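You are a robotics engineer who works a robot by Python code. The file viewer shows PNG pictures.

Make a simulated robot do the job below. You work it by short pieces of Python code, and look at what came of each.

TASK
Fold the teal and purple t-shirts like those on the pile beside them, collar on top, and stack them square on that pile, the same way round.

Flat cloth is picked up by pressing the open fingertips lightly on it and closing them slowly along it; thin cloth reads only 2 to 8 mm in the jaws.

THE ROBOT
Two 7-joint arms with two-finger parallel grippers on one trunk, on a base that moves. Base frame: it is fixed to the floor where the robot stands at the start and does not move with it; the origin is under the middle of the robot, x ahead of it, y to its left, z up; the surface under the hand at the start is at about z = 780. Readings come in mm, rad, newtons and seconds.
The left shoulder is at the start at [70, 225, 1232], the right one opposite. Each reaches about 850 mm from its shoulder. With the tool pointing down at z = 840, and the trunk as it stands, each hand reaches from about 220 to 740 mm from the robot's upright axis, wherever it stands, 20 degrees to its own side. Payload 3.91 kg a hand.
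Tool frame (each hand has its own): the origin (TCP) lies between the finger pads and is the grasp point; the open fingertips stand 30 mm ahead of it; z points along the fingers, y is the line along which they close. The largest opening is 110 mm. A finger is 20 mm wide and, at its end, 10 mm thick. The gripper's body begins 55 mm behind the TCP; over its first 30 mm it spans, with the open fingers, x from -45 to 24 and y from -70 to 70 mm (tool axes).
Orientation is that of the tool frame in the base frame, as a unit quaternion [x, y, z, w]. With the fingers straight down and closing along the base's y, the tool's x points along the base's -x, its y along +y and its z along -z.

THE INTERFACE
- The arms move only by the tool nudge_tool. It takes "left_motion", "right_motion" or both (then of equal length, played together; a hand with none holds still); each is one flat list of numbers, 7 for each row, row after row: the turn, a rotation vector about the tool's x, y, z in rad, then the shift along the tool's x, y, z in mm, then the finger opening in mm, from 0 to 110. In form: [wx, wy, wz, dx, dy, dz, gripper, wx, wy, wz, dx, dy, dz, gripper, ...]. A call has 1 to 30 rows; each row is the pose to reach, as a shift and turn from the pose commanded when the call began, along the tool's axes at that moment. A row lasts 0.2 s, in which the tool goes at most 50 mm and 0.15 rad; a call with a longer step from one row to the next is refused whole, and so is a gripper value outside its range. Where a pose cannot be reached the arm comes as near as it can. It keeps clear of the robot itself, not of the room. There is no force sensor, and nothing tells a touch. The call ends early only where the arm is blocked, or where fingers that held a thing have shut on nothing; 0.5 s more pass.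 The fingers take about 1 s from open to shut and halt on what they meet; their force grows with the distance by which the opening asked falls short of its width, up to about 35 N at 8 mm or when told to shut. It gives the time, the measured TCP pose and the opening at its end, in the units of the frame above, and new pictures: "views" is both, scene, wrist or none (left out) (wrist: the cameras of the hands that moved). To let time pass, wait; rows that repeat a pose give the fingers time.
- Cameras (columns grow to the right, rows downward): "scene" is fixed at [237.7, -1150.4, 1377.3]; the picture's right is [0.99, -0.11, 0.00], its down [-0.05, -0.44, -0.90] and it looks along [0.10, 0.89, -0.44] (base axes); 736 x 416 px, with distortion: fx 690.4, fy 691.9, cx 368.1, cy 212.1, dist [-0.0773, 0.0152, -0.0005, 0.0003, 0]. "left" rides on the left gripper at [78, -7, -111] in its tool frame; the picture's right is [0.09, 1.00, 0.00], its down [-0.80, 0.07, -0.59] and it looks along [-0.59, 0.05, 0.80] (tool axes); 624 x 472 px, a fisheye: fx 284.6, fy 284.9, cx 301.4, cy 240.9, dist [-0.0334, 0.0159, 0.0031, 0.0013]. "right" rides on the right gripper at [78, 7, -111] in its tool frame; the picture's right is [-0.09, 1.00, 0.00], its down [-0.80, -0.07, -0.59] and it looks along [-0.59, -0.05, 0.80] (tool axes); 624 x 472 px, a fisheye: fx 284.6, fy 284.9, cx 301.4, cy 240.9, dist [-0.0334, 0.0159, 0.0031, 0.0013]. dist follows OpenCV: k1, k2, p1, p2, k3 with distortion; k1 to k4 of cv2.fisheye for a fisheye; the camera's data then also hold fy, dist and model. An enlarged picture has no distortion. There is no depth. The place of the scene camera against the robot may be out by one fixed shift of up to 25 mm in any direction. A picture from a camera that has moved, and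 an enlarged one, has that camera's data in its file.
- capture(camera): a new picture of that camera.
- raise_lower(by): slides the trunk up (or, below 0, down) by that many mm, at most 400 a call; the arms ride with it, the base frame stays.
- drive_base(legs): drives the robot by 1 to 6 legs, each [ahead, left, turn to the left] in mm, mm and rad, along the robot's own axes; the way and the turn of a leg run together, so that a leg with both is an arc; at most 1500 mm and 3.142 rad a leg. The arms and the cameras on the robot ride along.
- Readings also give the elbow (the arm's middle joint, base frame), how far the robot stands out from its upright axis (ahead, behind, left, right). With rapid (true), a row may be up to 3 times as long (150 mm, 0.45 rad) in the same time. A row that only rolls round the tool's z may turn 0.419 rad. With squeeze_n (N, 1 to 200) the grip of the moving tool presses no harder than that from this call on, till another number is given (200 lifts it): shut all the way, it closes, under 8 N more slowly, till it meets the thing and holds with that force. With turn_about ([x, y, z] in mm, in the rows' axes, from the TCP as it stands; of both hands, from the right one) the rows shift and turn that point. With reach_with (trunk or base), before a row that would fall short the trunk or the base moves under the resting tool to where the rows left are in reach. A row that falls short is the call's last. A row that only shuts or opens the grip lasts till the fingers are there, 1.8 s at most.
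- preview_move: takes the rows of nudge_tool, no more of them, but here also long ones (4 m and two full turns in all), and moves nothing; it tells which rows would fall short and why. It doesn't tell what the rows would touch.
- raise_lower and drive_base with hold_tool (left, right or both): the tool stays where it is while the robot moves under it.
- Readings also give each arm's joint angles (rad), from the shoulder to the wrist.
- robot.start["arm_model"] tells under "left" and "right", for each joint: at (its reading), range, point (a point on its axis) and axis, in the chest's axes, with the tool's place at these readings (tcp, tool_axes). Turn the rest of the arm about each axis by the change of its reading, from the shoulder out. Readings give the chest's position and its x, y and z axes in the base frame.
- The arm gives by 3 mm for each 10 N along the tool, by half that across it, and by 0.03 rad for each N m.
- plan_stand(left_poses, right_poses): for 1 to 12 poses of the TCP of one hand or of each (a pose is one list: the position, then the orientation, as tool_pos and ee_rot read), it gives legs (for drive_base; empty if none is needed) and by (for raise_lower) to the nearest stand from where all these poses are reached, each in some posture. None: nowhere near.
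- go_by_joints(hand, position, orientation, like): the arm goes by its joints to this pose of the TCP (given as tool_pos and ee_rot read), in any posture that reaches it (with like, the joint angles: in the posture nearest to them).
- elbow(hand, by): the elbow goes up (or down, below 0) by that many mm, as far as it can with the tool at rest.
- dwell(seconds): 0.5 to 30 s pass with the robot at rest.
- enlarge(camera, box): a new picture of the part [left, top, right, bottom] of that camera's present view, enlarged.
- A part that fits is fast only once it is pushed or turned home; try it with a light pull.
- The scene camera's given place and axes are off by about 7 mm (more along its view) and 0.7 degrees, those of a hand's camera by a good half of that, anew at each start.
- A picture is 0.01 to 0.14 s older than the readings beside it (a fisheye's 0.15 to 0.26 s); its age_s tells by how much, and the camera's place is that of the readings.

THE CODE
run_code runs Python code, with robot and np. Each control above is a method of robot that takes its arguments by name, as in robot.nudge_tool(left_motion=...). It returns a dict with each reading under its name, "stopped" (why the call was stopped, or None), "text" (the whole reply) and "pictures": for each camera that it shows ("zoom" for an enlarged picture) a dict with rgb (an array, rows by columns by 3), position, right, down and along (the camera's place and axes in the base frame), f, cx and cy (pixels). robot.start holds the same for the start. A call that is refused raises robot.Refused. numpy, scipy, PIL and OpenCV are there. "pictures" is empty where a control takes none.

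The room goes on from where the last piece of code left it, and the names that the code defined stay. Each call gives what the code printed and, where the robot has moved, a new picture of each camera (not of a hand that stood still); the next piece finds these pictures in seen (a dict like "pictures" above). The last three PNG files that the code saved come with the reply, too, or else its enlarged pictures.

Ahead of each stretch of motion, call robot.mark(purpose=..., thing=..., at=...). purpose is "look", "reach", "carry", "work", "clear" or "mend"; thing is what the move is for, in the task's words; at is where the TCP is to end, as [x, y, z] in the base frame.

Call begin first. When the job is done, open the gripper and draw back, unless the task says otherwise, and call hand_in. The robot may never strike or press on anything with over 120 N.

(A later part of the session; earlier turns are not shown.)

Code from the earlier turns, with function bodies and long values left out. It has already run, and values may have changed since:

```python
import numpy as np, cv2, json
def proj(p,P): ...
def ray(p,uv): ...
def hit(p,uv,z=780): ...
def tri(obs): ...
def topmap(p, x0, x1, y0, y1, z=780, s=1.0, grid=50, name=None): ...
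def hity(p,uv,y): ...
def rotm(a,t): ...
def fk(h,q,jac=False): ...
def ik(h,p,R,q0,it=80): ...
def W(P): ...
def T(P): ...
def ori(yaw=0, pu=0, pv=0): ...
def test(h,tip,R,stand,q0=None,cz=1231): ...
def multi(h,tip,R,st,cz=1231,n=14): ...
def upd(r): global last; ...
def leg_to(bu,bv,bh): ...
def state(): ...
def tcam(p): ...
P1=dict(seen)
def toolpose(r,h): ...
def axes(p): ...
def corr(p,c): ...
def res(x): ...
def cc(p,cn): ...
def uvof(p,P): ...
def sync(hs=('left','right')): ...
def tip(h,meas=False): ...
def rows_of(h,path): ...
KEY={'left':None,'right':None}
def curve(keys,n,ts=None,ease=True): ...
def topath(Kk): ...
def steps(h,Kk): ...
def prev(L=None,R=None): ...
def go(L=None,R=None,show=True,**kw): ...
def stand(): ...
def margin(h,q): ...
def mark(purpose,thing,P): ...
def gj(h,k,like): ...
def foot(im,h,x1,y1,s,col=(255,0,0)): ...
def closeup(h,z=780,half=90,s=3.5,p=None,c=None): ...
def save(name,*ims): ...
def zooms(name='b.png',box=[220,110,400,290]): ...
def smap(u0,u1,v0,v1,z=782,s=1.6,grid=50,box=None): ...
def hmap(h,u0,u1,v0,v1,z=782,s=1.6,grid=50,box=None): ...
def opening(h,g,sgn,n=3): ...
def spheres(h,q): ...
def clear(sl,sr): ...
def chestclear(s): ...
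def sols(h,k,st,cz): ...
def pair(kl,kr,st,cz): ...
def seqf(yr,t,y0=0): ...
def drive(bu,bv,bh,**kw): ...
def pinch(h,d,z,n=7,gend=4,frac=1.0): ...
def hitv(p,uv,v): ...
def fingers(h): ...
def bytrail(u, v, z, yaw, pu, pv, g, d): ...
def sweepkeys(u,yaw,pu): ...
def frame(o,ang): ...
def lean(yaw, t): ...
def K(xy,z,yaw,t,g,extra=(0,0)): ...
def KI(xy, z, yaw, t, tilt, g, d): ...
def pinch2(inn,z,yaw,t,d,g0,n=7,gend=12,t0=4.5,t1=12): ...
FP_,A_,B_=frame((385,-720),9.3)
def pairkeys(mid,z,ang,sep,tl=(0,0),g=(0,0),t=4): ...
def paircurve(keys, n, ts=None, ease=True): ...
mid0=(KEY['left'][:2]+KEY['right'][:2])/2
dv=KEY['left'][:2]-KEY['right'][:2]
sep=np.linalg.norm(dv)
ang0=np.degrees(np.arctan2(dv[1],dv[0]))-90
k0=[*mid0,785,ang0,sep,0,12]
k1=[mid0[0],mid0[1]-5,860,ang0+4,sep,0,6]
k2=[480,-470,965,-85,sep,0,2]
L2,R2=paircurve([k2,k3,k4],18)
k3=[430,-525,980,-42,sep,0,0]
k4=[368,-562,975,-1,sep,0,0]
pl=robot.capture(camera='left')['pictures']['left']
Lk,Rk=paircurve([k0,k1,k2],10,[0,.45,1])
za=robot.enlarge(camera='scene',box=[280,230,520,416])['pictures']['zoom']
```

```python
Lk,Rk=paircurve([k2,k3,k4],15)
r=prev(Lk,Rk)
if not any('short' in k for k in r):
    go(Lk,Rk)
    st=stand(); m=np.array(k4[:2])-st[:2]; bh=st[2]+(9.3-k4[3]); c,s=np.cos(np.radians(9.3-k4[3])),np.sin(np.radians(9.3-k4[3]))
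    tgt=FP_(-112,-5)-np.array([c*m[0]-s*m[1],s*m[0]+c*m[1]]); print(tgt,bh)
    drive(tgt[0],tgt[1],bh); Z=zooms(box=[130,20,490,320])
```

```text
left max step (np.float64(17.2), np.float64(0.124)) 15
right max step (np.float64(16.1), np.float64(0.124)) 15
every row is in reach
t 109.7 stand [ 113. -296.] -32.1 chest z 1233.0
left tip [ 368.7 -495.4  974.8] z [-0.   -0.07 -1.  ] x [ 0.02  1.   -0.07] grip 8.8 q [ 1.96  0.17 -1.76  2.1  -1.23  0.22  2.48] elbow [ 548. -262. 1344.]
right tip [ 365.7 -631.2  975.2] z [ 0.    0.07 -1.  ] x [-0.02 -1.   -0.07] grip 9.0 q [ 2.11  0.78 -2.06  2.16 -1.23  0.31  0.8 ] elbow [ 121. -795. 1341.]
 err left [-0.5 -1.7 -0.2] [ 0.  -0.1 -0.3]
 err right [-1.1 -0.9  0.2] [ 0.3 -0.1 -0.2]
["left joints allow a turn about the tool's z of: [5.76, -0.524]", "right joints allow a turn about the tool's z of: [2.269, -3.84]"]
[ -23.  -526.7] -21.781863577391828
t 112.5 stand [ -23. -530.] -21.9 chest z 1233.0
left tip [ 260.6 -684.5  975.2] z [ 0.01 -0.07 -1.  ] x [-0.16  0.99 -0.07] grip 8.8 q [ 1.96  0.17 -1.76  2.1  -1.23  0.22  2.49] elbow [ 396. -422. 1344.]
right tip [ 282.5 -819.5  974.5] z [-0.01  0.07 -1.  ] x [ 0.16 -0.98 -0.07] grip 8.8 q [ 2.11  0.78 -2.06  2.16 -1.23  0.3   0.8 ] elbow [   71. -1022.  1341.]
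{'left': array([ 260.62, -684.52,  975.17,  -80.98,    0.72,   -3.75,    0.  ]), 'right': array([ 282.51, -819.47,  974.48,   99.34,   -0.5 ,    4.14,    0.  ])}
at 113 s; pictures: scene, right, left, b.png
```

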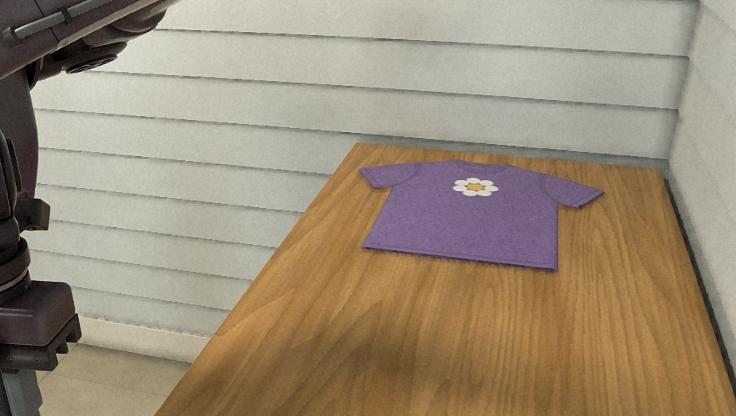

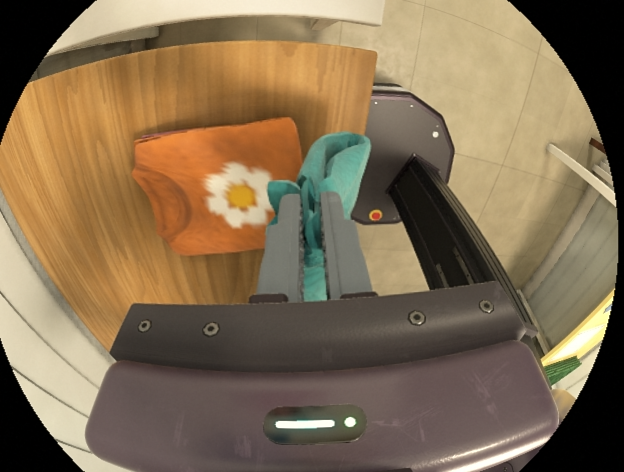

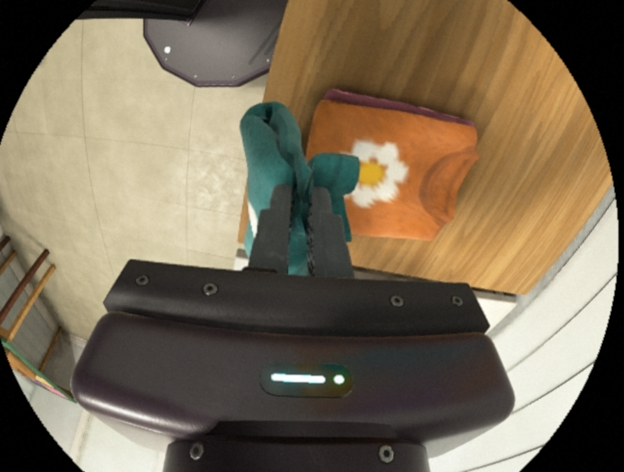

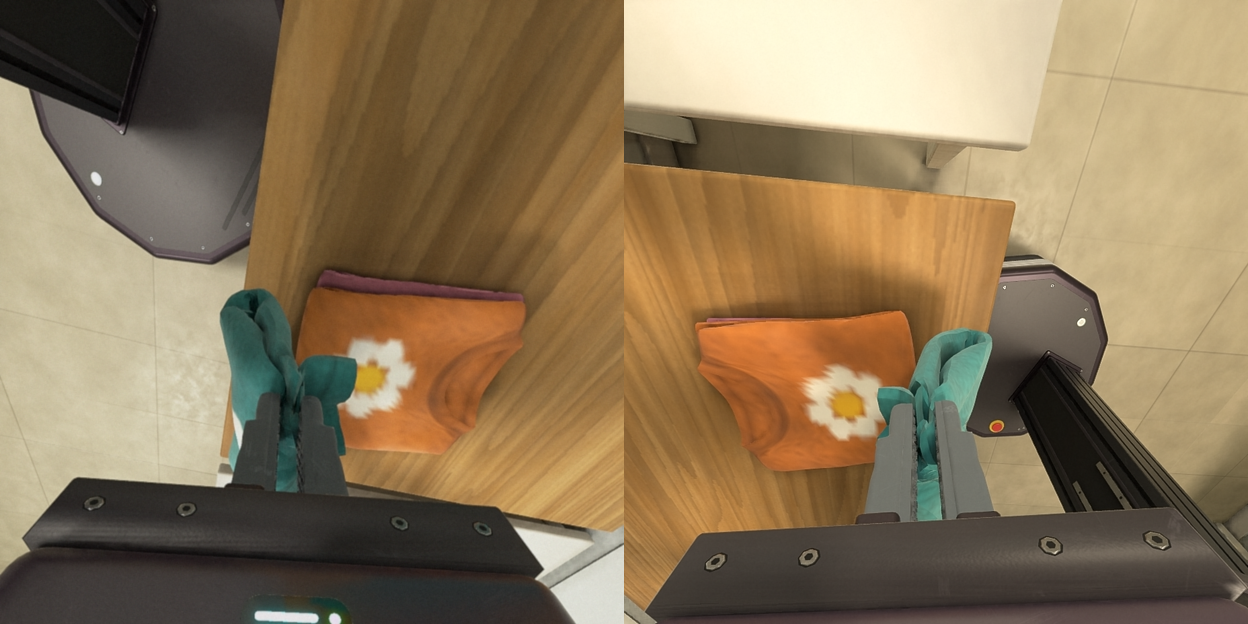

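```python
def PF(P):
    P=np.atleast_2d(P); d=P[:,:2]-np.array([385,-720]); return np.c_[d@A_,d@B_,P[:,2]].round(1)
for z in (830,840,850):
    print(z,PF(hit(cc(Z['left'],'left'),[(248,295)],z)),PF(hit(cc(Z['right'],'right'),[(341,333)],z)))
print('tips',PF(tip('left',True)),PF(tip('right',True)))
def pmap(p,cn,z,s=2.2,half=160):
    q=cc(p,cn); Rp=np.array([[A_[0],A_[1],0],[B_[0],B_[1],0],[0,0,1]]); q=dict(q)
    q['position']=Rp@(q['position']-[385,-720,0])
    for k in('right','down','along'): q[k]=Rp@q[k]
    return topmap(q,-half,half,-half+20,half-20,z=z,s=s,grid=20)
save('a.png',pmap(Z['left'],'left',810),pmap(Z['right'],'right',810))
```

```text
830 [[-152.4   76.2  830. ]] [[-156.1  -69.6  830. ]]
840 [[-151.3   78.6  840. ]] [[-154.8  -73.2  840. ]]
850 [[-150.2   80.9  850. ]] [[-153.5  -76.8  850. ]]
tips [[-117.    55.1  975.2]] [[-117.2  -81.6  974.5]]
at 113 s; pictures: a.png
```

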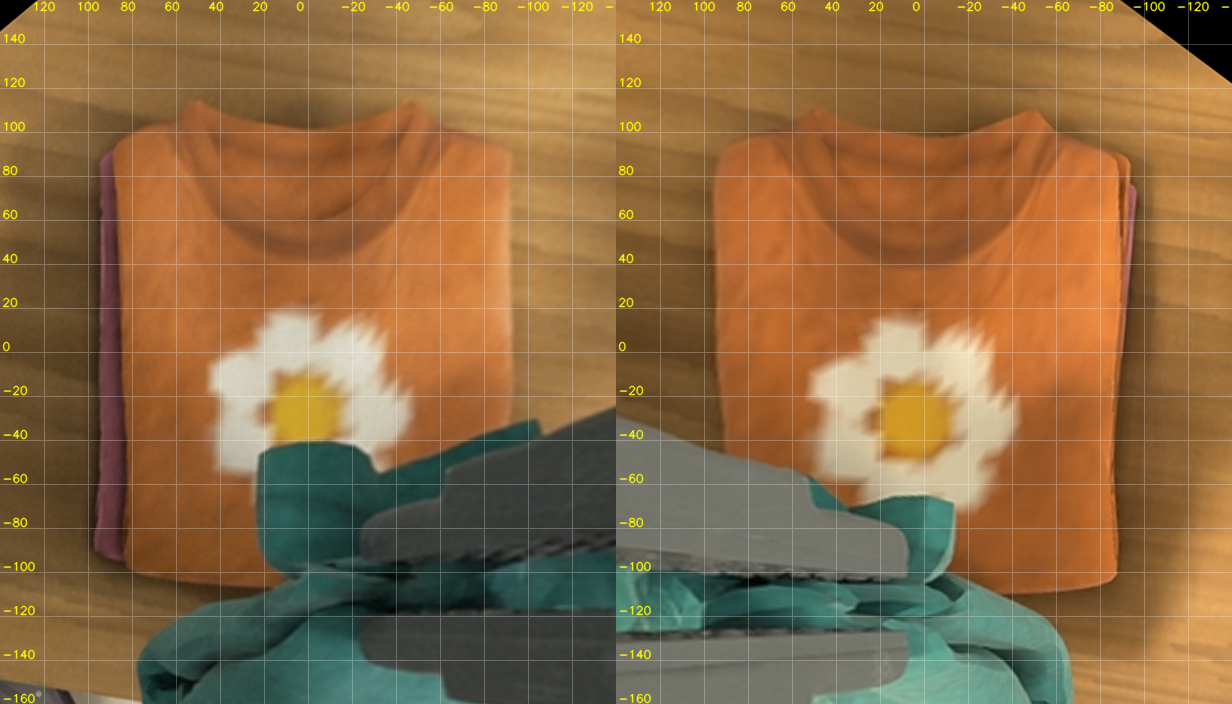

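```python
def curpair():
    m=(KEY['left'][:3]+KEY['right'][:3])/2; dv=KEY['left'][:2]-KEY['right'][:2]
    return [*m,np.degrees(np.arctan2(dv[1],dv[0]))-90,np.linalg.norm(dv),0,0]
c0=curpair();print(np.round(c0,1))
ks=[c0,[*FP_(-86,-12),960,10,sep,0,0],[*FP_(-67,-11),937,11,sep,-2,-2],[*FP_(-20,-8),888,12,sep,-10,-10],[*FP_(16,-6),849,12,sep,-15,-15],[*FP_(27,-5),830,12,sep,-10,-10]]
Lk,Rk=paircurve(ks,16,[0,.18,.33,.6,.83,1])
r=prev(Lk,Rk)
if not any('short' in k for k in r):
    go(Lk,Rk);Z=zooms(box=[150,70,470,320])
    save('a.png',pmap(seen_l:=robot.capture(camera='left')['pictures']['left'],'left',818),pmap(robot.capture(camera='right')['pictures']['right'],'right',818))
```

```text
[ 271.6 -752.   974.8    9.2  136.7    0.     0. ]
left max step (np.float64(19.6), np.float64(0.047)) 16
right max step (np.float64(20.2), np.float64(0.046)) 16
every row is in reach
t 117.9 stand [ -23. -530.] -21.9 chest z 1232.9
left tip [ 397.1 -653.9  834.5] z [ 0.18 -0.04 -0.98] x [-0.2   0.98 -0.08] grip 8.8 q [ 1.76  0.22 -2.15  1.83 -1.03 -0.14  2.17] elbow [ 416. -413. 1279.]
right tip [ 425.6 -786.5  833.4] z [ 0.16  0.1  -0.98] x [ 0.21 -0.97 -0.07] grip 8.5 q [ 1.7   0.43 -2.13  1.62 -0.88  0.05  0.61] elbow [ 178. -969. 1260.]
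 err left [-1.1 -0.1  4.5] [-0.4  0.2 -0. ]
 err right [-1.   0.9  3.4] [ 0.  -0.1  0.3]
["left joints allow a turn about the tool's z of: [5.411, -1.047]", "right joints allow a turn about the tool's z of: [2.618, -3.84]"]
at 120 s; pictures: scene, right, left, b.png, a.png
```

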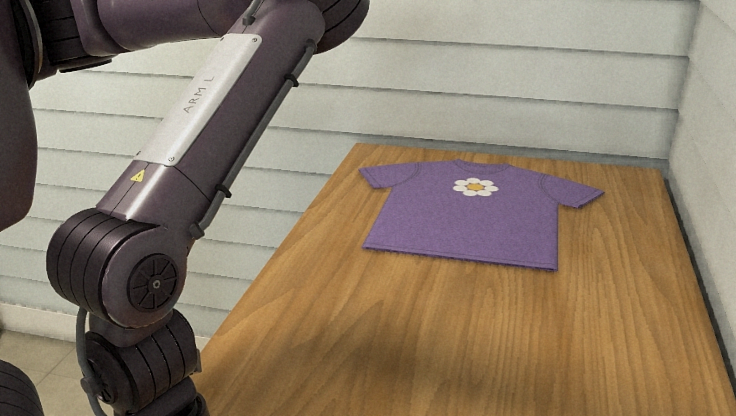

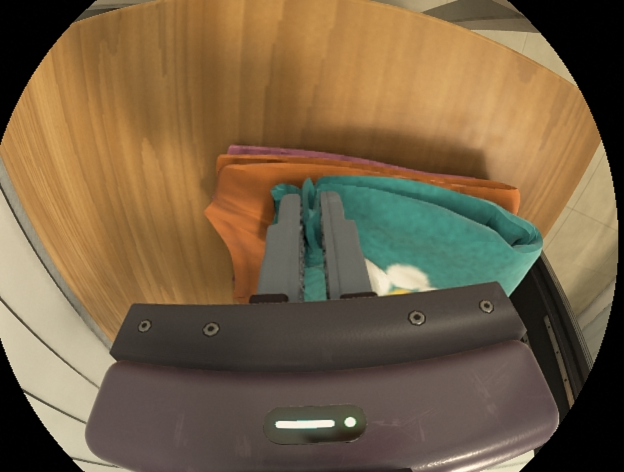

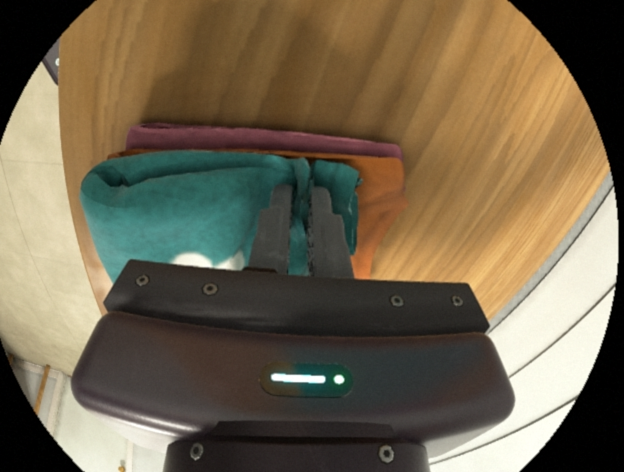

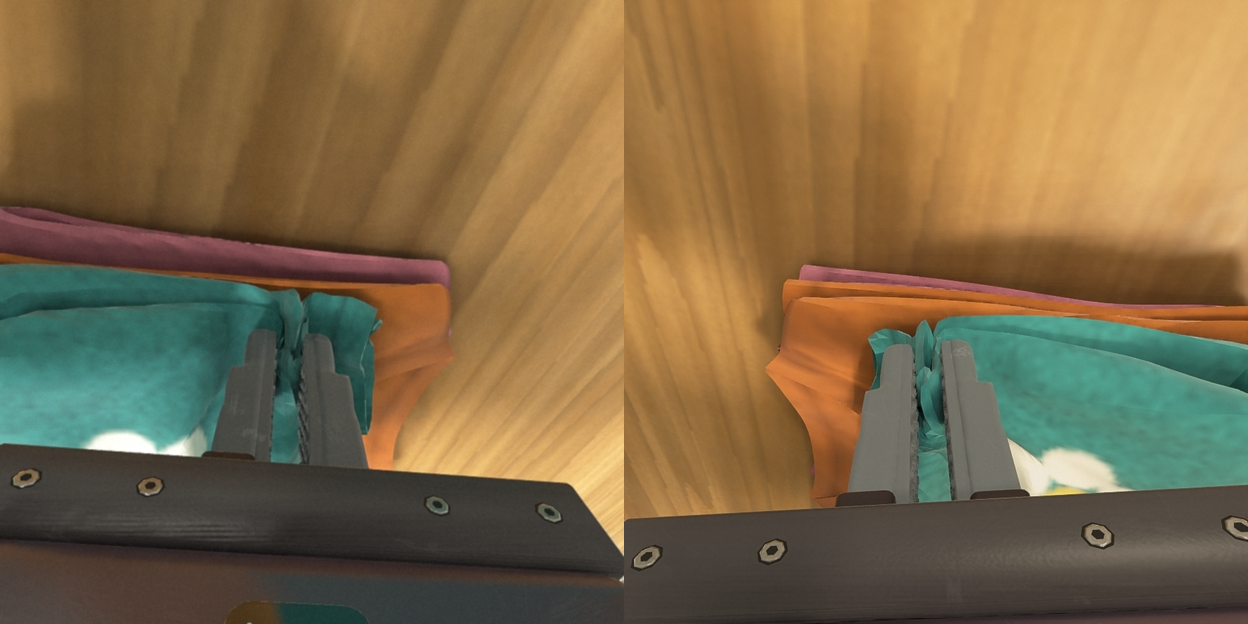

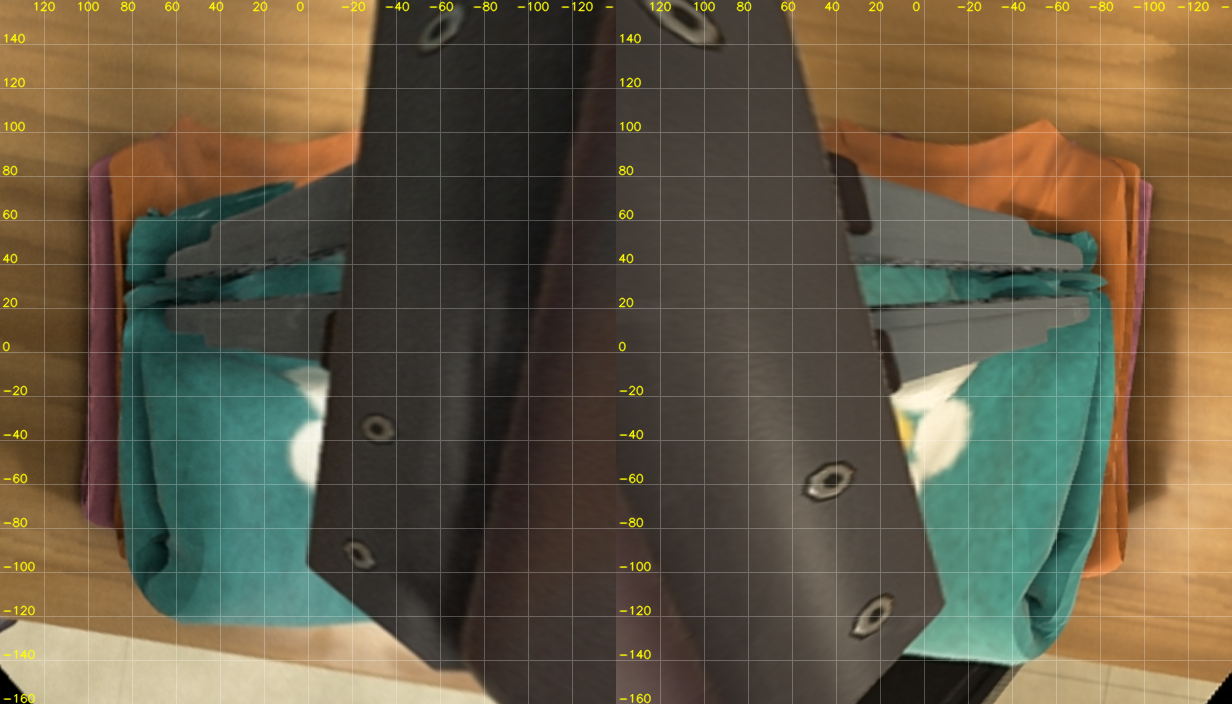

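```python
c0=[*FP_(27,-5),830,12,sep,-10,-10]
ks=[c0,[*FP_(29,-5),842,12.7,sep,-8,-8],[*FP_(36,-5),841,15.5,sep,-3,-3],[*FP_(36,-5),834,15.5,sep,0,0]]
Lk,Rk=paircurve(ks,7,[0,.3,.75,1])
go(Lk,Rk);Z=zooms(box=[150,70,470,320])
def pmaps(z,name='a.png',**kw): save(name,pmap(robot.capture(camera='left')['pictures']['left'],'left',z,**kw),pmap(robot.capture(camera='right')['pictures']['right'],'right',z,**kw))
pmaps(826)
```

```text
t 124.7 stand [ -23. -530.] -21.9 chest z 1232.5
left tip [ 403.9 -652.3  836.2] z [ 0.02 -0.07 -1.  ] x [-0.27  0.96 -0.07] grip 8.5 q [ 1.74  0.32 -2.12  1.78 -0.99  0.02  2.08] elbow [ 422. -383. 1272.]
right tip [ 440.2 -782.8  835.2] z [-0.02  0.06 -1.  ] x [ 0.27 -0.96 -0.07] grip 8.5 q [ 1.72  0.23 -2.16  1.38 -1.01  0.3   0.53] elbow [ 214. -922. 1264.]
 err left [0.8 1.  2.2] [-0.2  0.  -0.1]
 err right [0.6 2.1 1.2] [-0.1  0.2 -0.1]
["left joints allow a turn about the tool's z of: [5.236, -1.047]", "right joints allow a turn about the tool's z of: [2.793, -3.665]"]
at 125 s; pictures: scene, right, left, b.png, a.png
```

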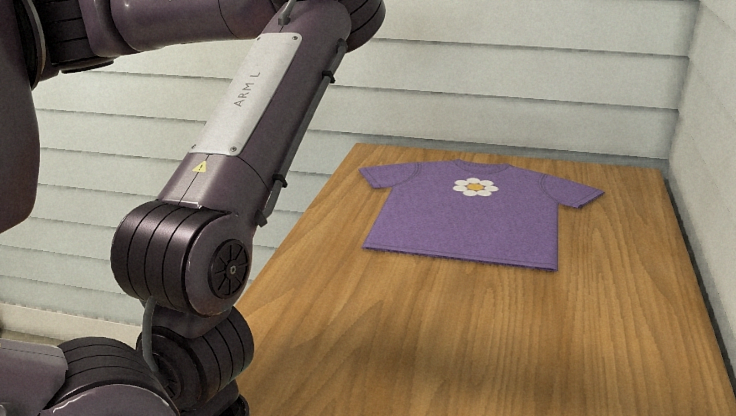

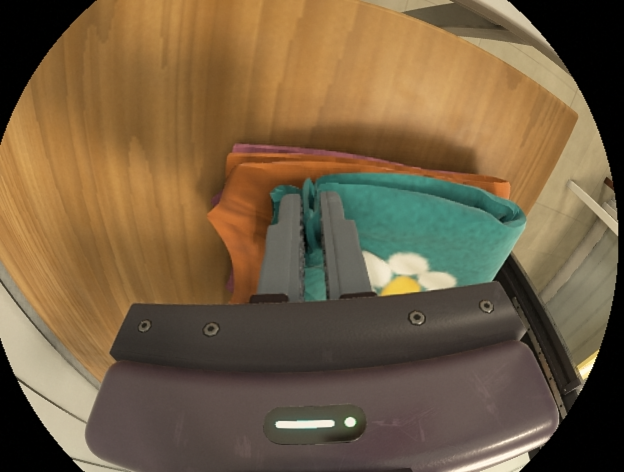

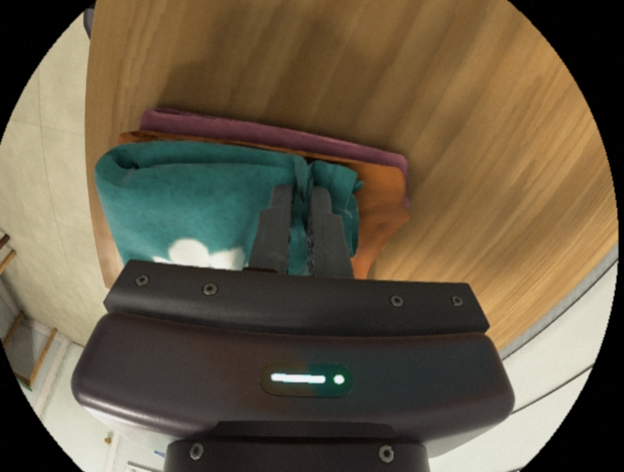

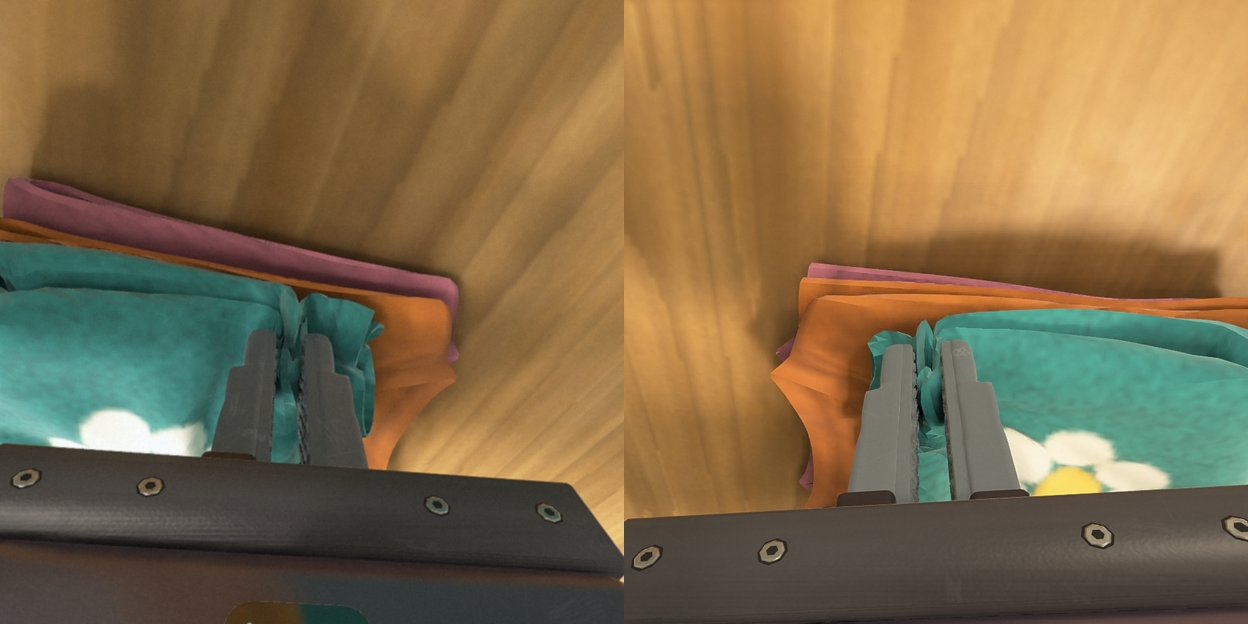

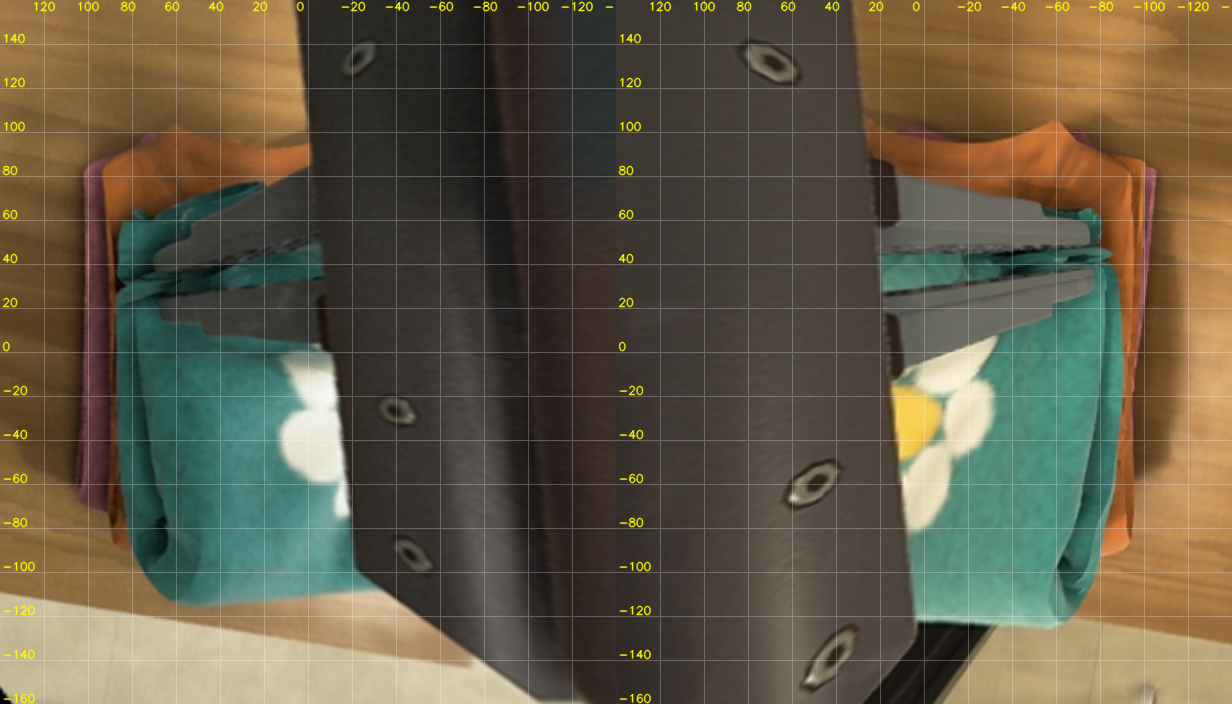

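```python
mark('clear','teal t-shirt',(450,-710,834))
def spread(h,a,g1,z1,n=7,g0=9):
    k=KEY[h].copy(); out=[]
    for s in list(np.arange(1,n+1)/n)+[1]:
        q=k.copy(); q[6]=g0+(g1-g0)*s; q[:2]+=np.array(a)*(q[6]-g0)/2; q[2]=k[2]+(z1-k[2])*s; out.append(q)
    return np.array(out)
a15=frame((0,0),15.5)[1]
go(spread('left',a15,66,833),spread('right',a15,66,833));Z=zooms(box=[170,90,450,320]);pmaps(828)
```

```text
t 127.9 stand [ -23. -530.] -21.9 chest z 1233.1
left tip [ 430.3 -644.9  833.2] z [ 0.02 -0.07 -1.  ] x [-0.27  0.96 -0.07] grip 66.2 q [ 1.75  0.34 -2.16  1.72 -0.96  0.06  2.01] elbow [ 423. -375. 1274.]
right tip [ 467.1 -776.9  833.1] z [-0.02  0.06 -1.  ] x [ 0.27 -0.96 -0.06] grip 66.0 q [ 1.69  0.13 -2.17  1.22 -1.02  0.35  0.49] elbow [ 228. -898. 1257.]
 err left [-0.2  0.8  0.2] [-0.1  0.3 -0.1]
 err right [0.1 0.4 0.1] [-0.3  0.3  0. ]
["left joints allow a turn about the tool's z of: [5.236, -1.222]", "right joints allow a turn about the tool's z of: [2.793, -3.665]"]
at 128 s; pictures: scene, right, left, b.png, a.png
```

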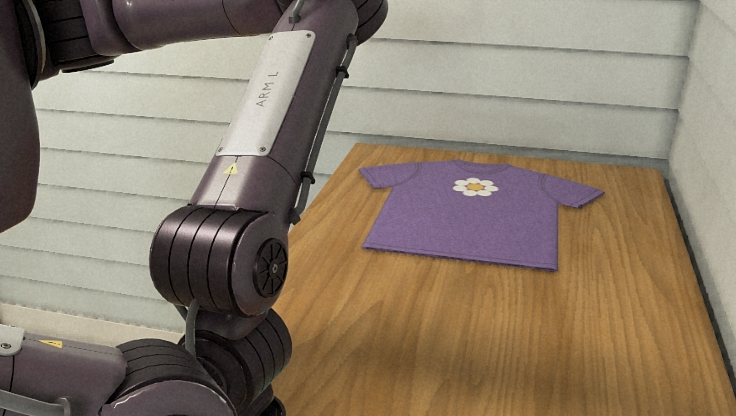

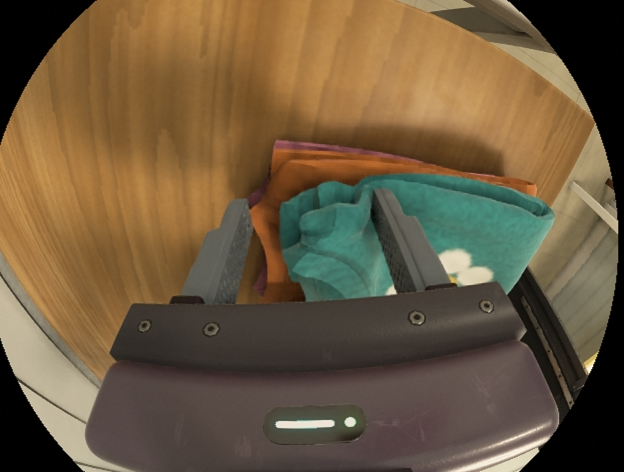

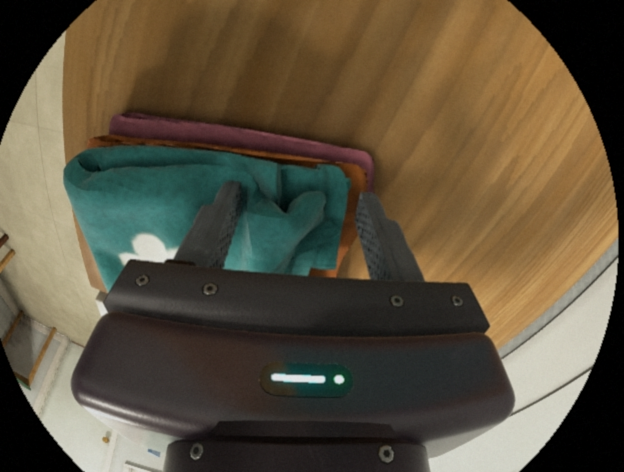

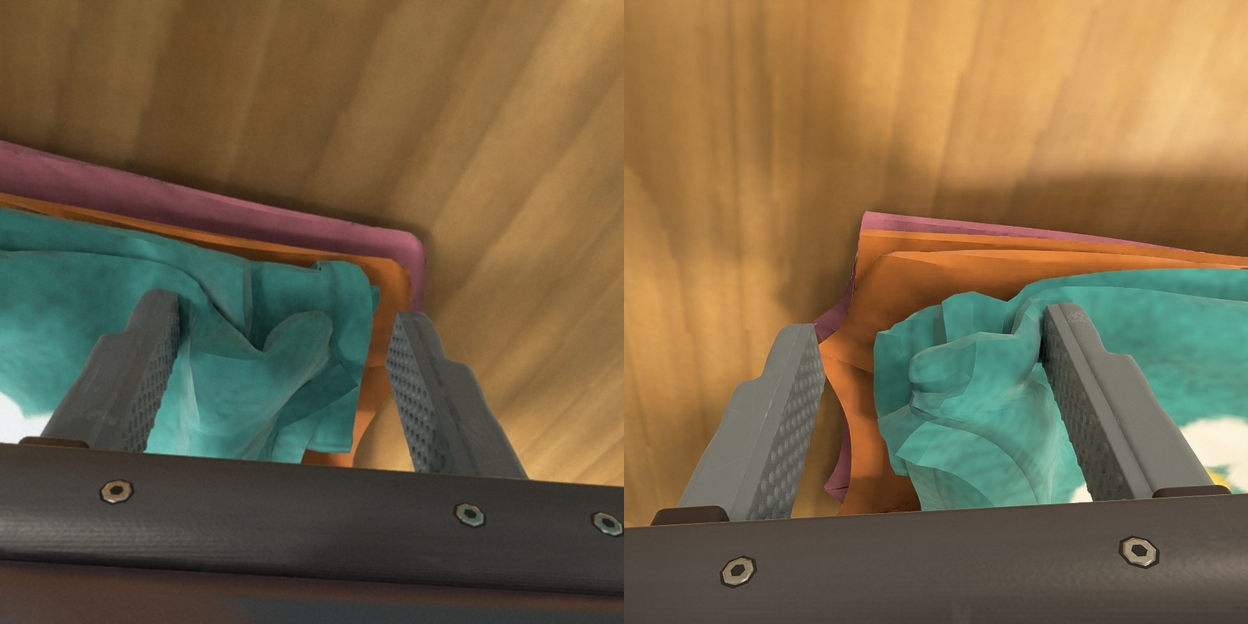

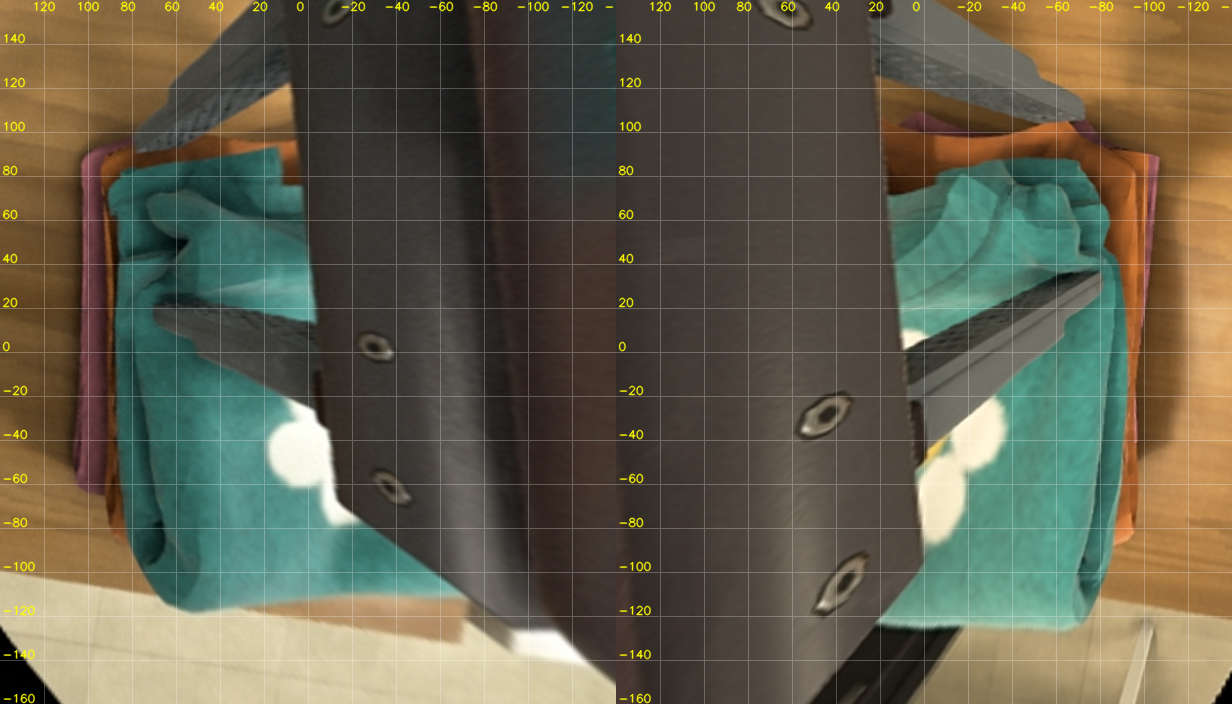

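```python
Zlow=Z; Plow={h:robot.capture(camera=h)['pictures'][h] for h in('left','right')}
Lk=curve([KEY['left'],KEY['left']+[0,0,30,0,0,0,6],KEY['left']+[10,14,85,-4,0,0,30]],6,[0,.4,1]);Rk=curve([KEY['right'],KEY['right']+[0,0,30,0,0,0,6],KEY['right']+[5,-8,85,-4,0,0,30]],6,[0,.4,1])
go(Lk,Rk);Z=zooms(box=[170,40,470,310]);pmaps(835)
for h in Z: print(h,PF(cc(Z[h],h)['position']),PF(cc(Zlow[h],h)['position']))
```

```text
t 129.5 stand [ -23. -530.] -21.9 chest z 1232.3
left tip [ 440.9 -630.4  917.9] z [ 0.01 -0.07 -1.  ] x [-0.2   0.98 -0.07] grip 96.0 q [ 1.94  0.44 -2.09  1.83 -1.07  0.2   1.96] elbow [ 413. -342. 1324.]
right tip [ 472.5 -784.4  918. ] z [-0.02  0.06 -1.  ] x [ 0.2  -0.98 -0.06] grip 96.2 q [ 1.85  0.18 -2.11  1.29 -1.13  0.45  0.55] elbow [ 214. -907. 1305.]
 err left [ 0.3  1.3 -0.1] [-0.2  0.3  0.2]
 err right [ 0.4  1.  -0. ] [-0.3  0.   0. ]
["left joints allow a turn about the tool's z of: [5.061, -1.222]", "right joints allow a turn about the tool's z of: [2.618, -3.84]"]
left [[  60.4  165.6 1053.7]] [[ 42.5 152.  969.2]]
right [[  75.9 -162.8 1044.7]] [[  77.4 -154.3  959.6]]
at 129 s; pictures: scene, right, left, b.png, a.png
```

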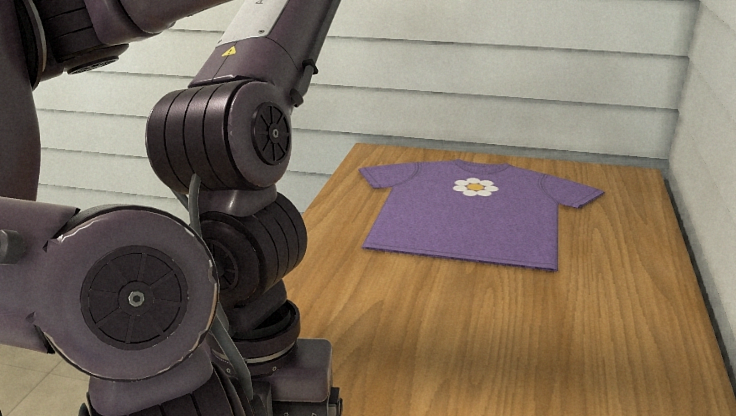

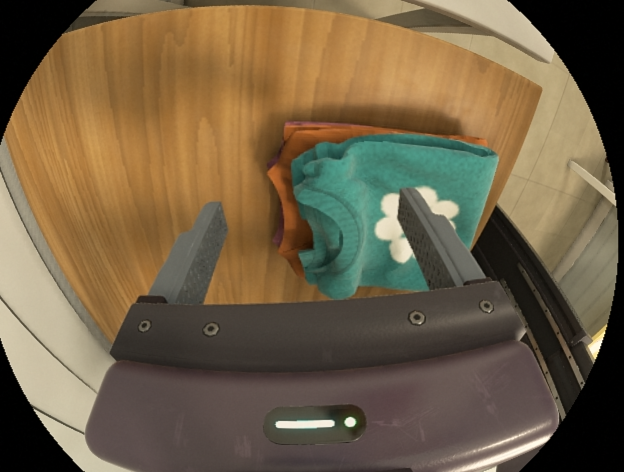

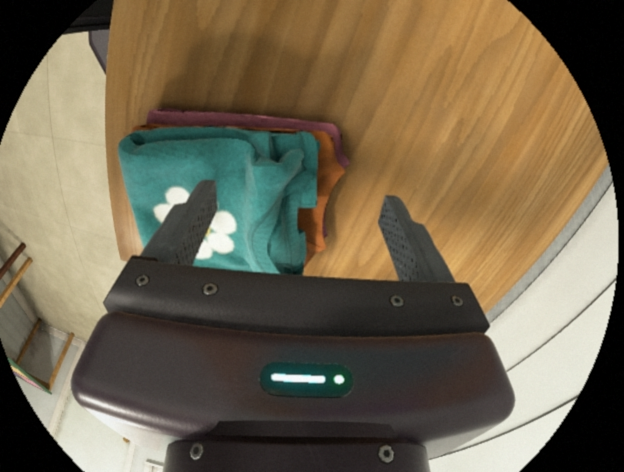

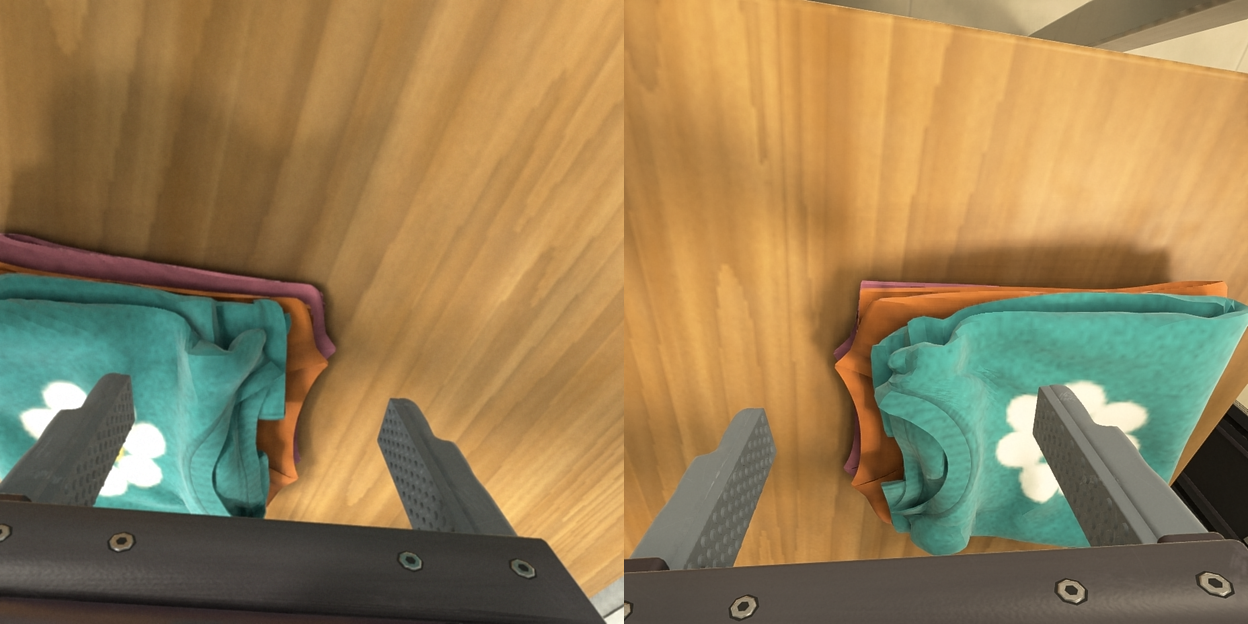

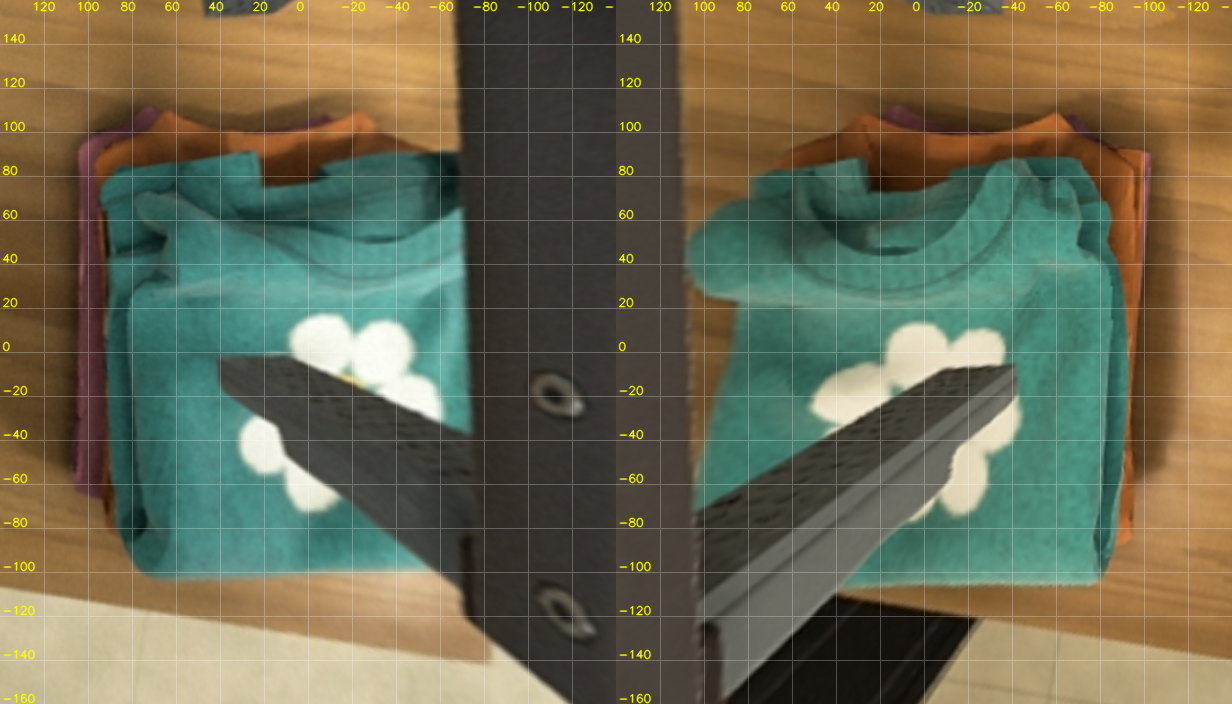

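```python
mark('work','teal t-shirt',(435,-712,834))
def onpile(h,Ainn,B,z,g,tilt=0,t=4,ang=9.3):
    return KI(FP_(Ainn,B),z,ang-90 if h=='left' else ang+90,t,tilt,g,-A_)
Lk=curve([KEY['left'],onpile('left',-14,61,875,30),onpile('left',-14,61,833,24)],8,[0,.55,1]);Rk=curve([KEY['right'],onpile('right',-6,-61,875,30),onpile('right',-6,-61,833,24)],8,[0,.55,1])
r=prev(Lk,Rk)
go(Lk,Rk);Z=zooms(box=[190,90,430,320])
```

```text
left max step (np.float64(23.2), np.float64(0.012)) 8
right max step (np.float64(22.9), np.float64(0.012)) 8
every row is in reach
t 131.6 stand [ -23. -530.] -21.9 chest z 1233.1
left tip [ 373.5 -659.5  834.3] z [ 0.02 -0.07 -1.  ] x [-0.16  0.98 -0.07] grip 24.5 q [ 1.74  0.27 -2.13  1.83 -0.98  0.    2.07] elbow [ 420. -397. 1274.]
right tip [ 400.8 -778.6  833.5] z [-0.01  0.06 -1.  ] x [ 0.17 -0.98 -0.07] grip 24.2 q [ 1.71  0.34 -2.12  1.57 -1.03  0.18  0.69] elbow [ 196. -949. 1262.]
 err left [0.3 0.6 1.3] [-0.1 -0.2  0. ]
 err right [0.1 0.6 0.5] [-0.2  0.1  0.2]
["left joints allow a turn about the tool's z of: [5.236, -1.047]", "right joints allow a turn about the tool's z of: [2.443, -3.84]"]
at 132 s; pictures: scene, right, left, b.png
```

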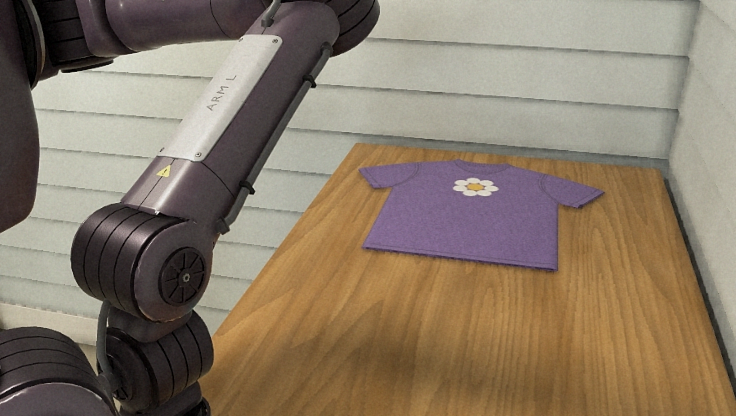

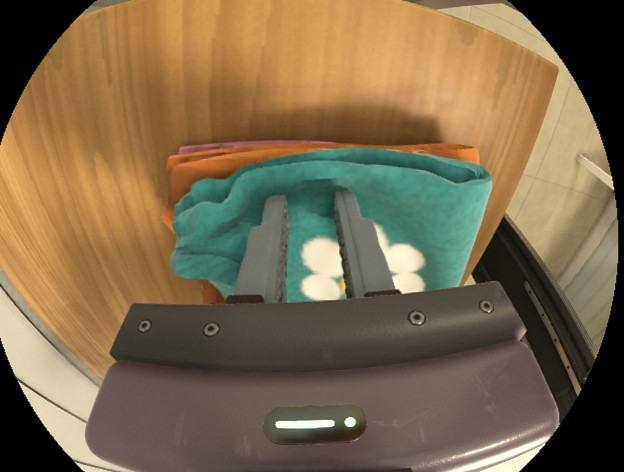

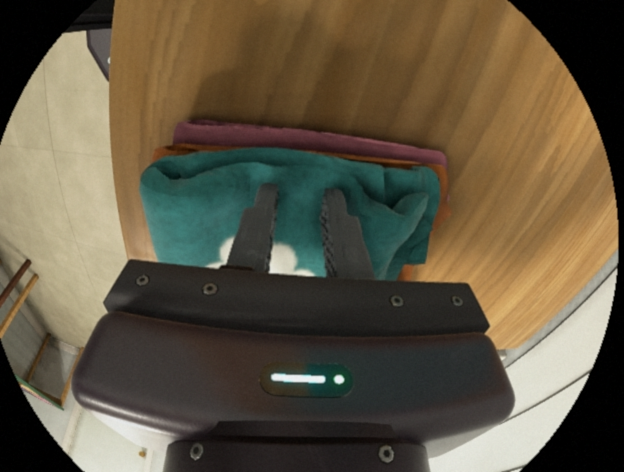

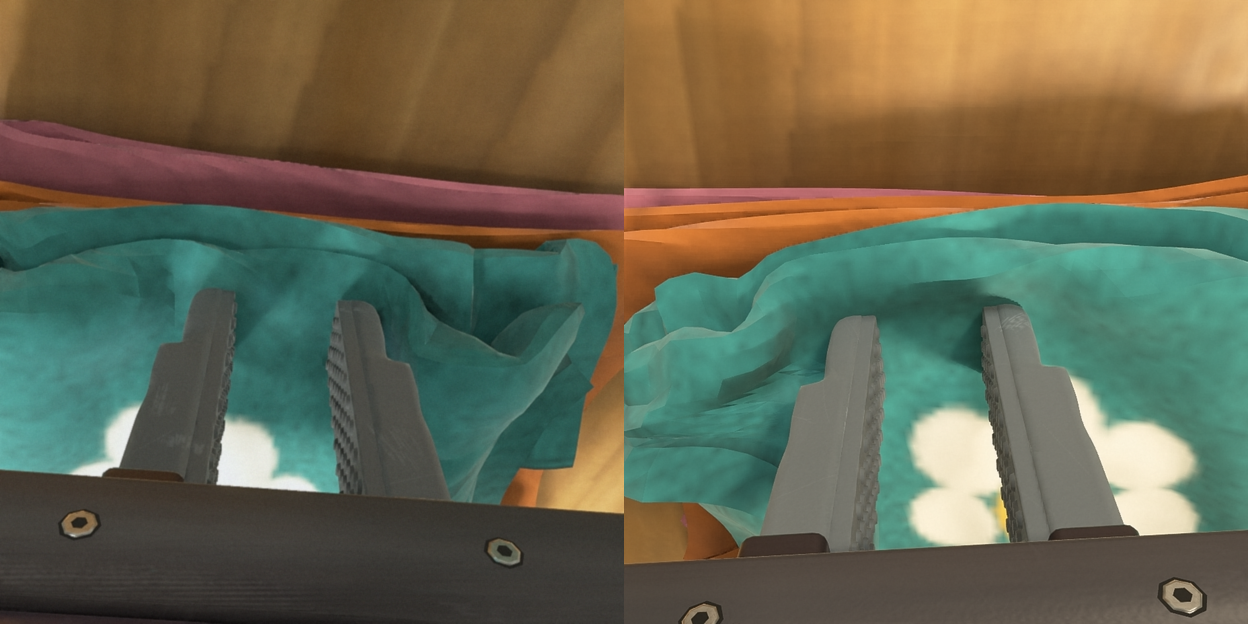

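```python
go(spread('left',A_,110,832.5,n=10,g0=24),spread('right',A_,108,832,n=10,g0=24));Z=zooms(box=[170,90,450,320]);pmaps(834)
```

```text
t 137.9 stand [ -23. -530.] -21.9 chest z 1233.8
left tip [ 415.6 -653.   833.8] z [ 0.01 -0.07 -1.  ] x [-0.16  0.98 -0.07] grip 109.8 q [ 1.75  0.31 -2.15  1.74 -0.96  0.05  1.94] elbow [ 422. -384. 1274.]
right tip [ 442.8 -772.4  833.1] z [-0.01  0.07 -1.  ] x [ 0.16 -0.98 -0.07] grip 108.5 q [ 1.69  0.22 -2.13  1.36 -1.02  0.27  0.64] elbow [ 217. -920. 1258.]
 err left [0.  0.2 1.3] [-0.1 -0.  -0.1]
 err right [0.6 0.  1.1] [ 0.1 -0.1  0. ]
["left joints allow a turn about the tool's z of: [5.061, -1.222]", "right joints allow a turn about the tool's z of: [2.618, -3.84]"]
at 140 s; pictures: scene, right, left, b.png, a.png
```

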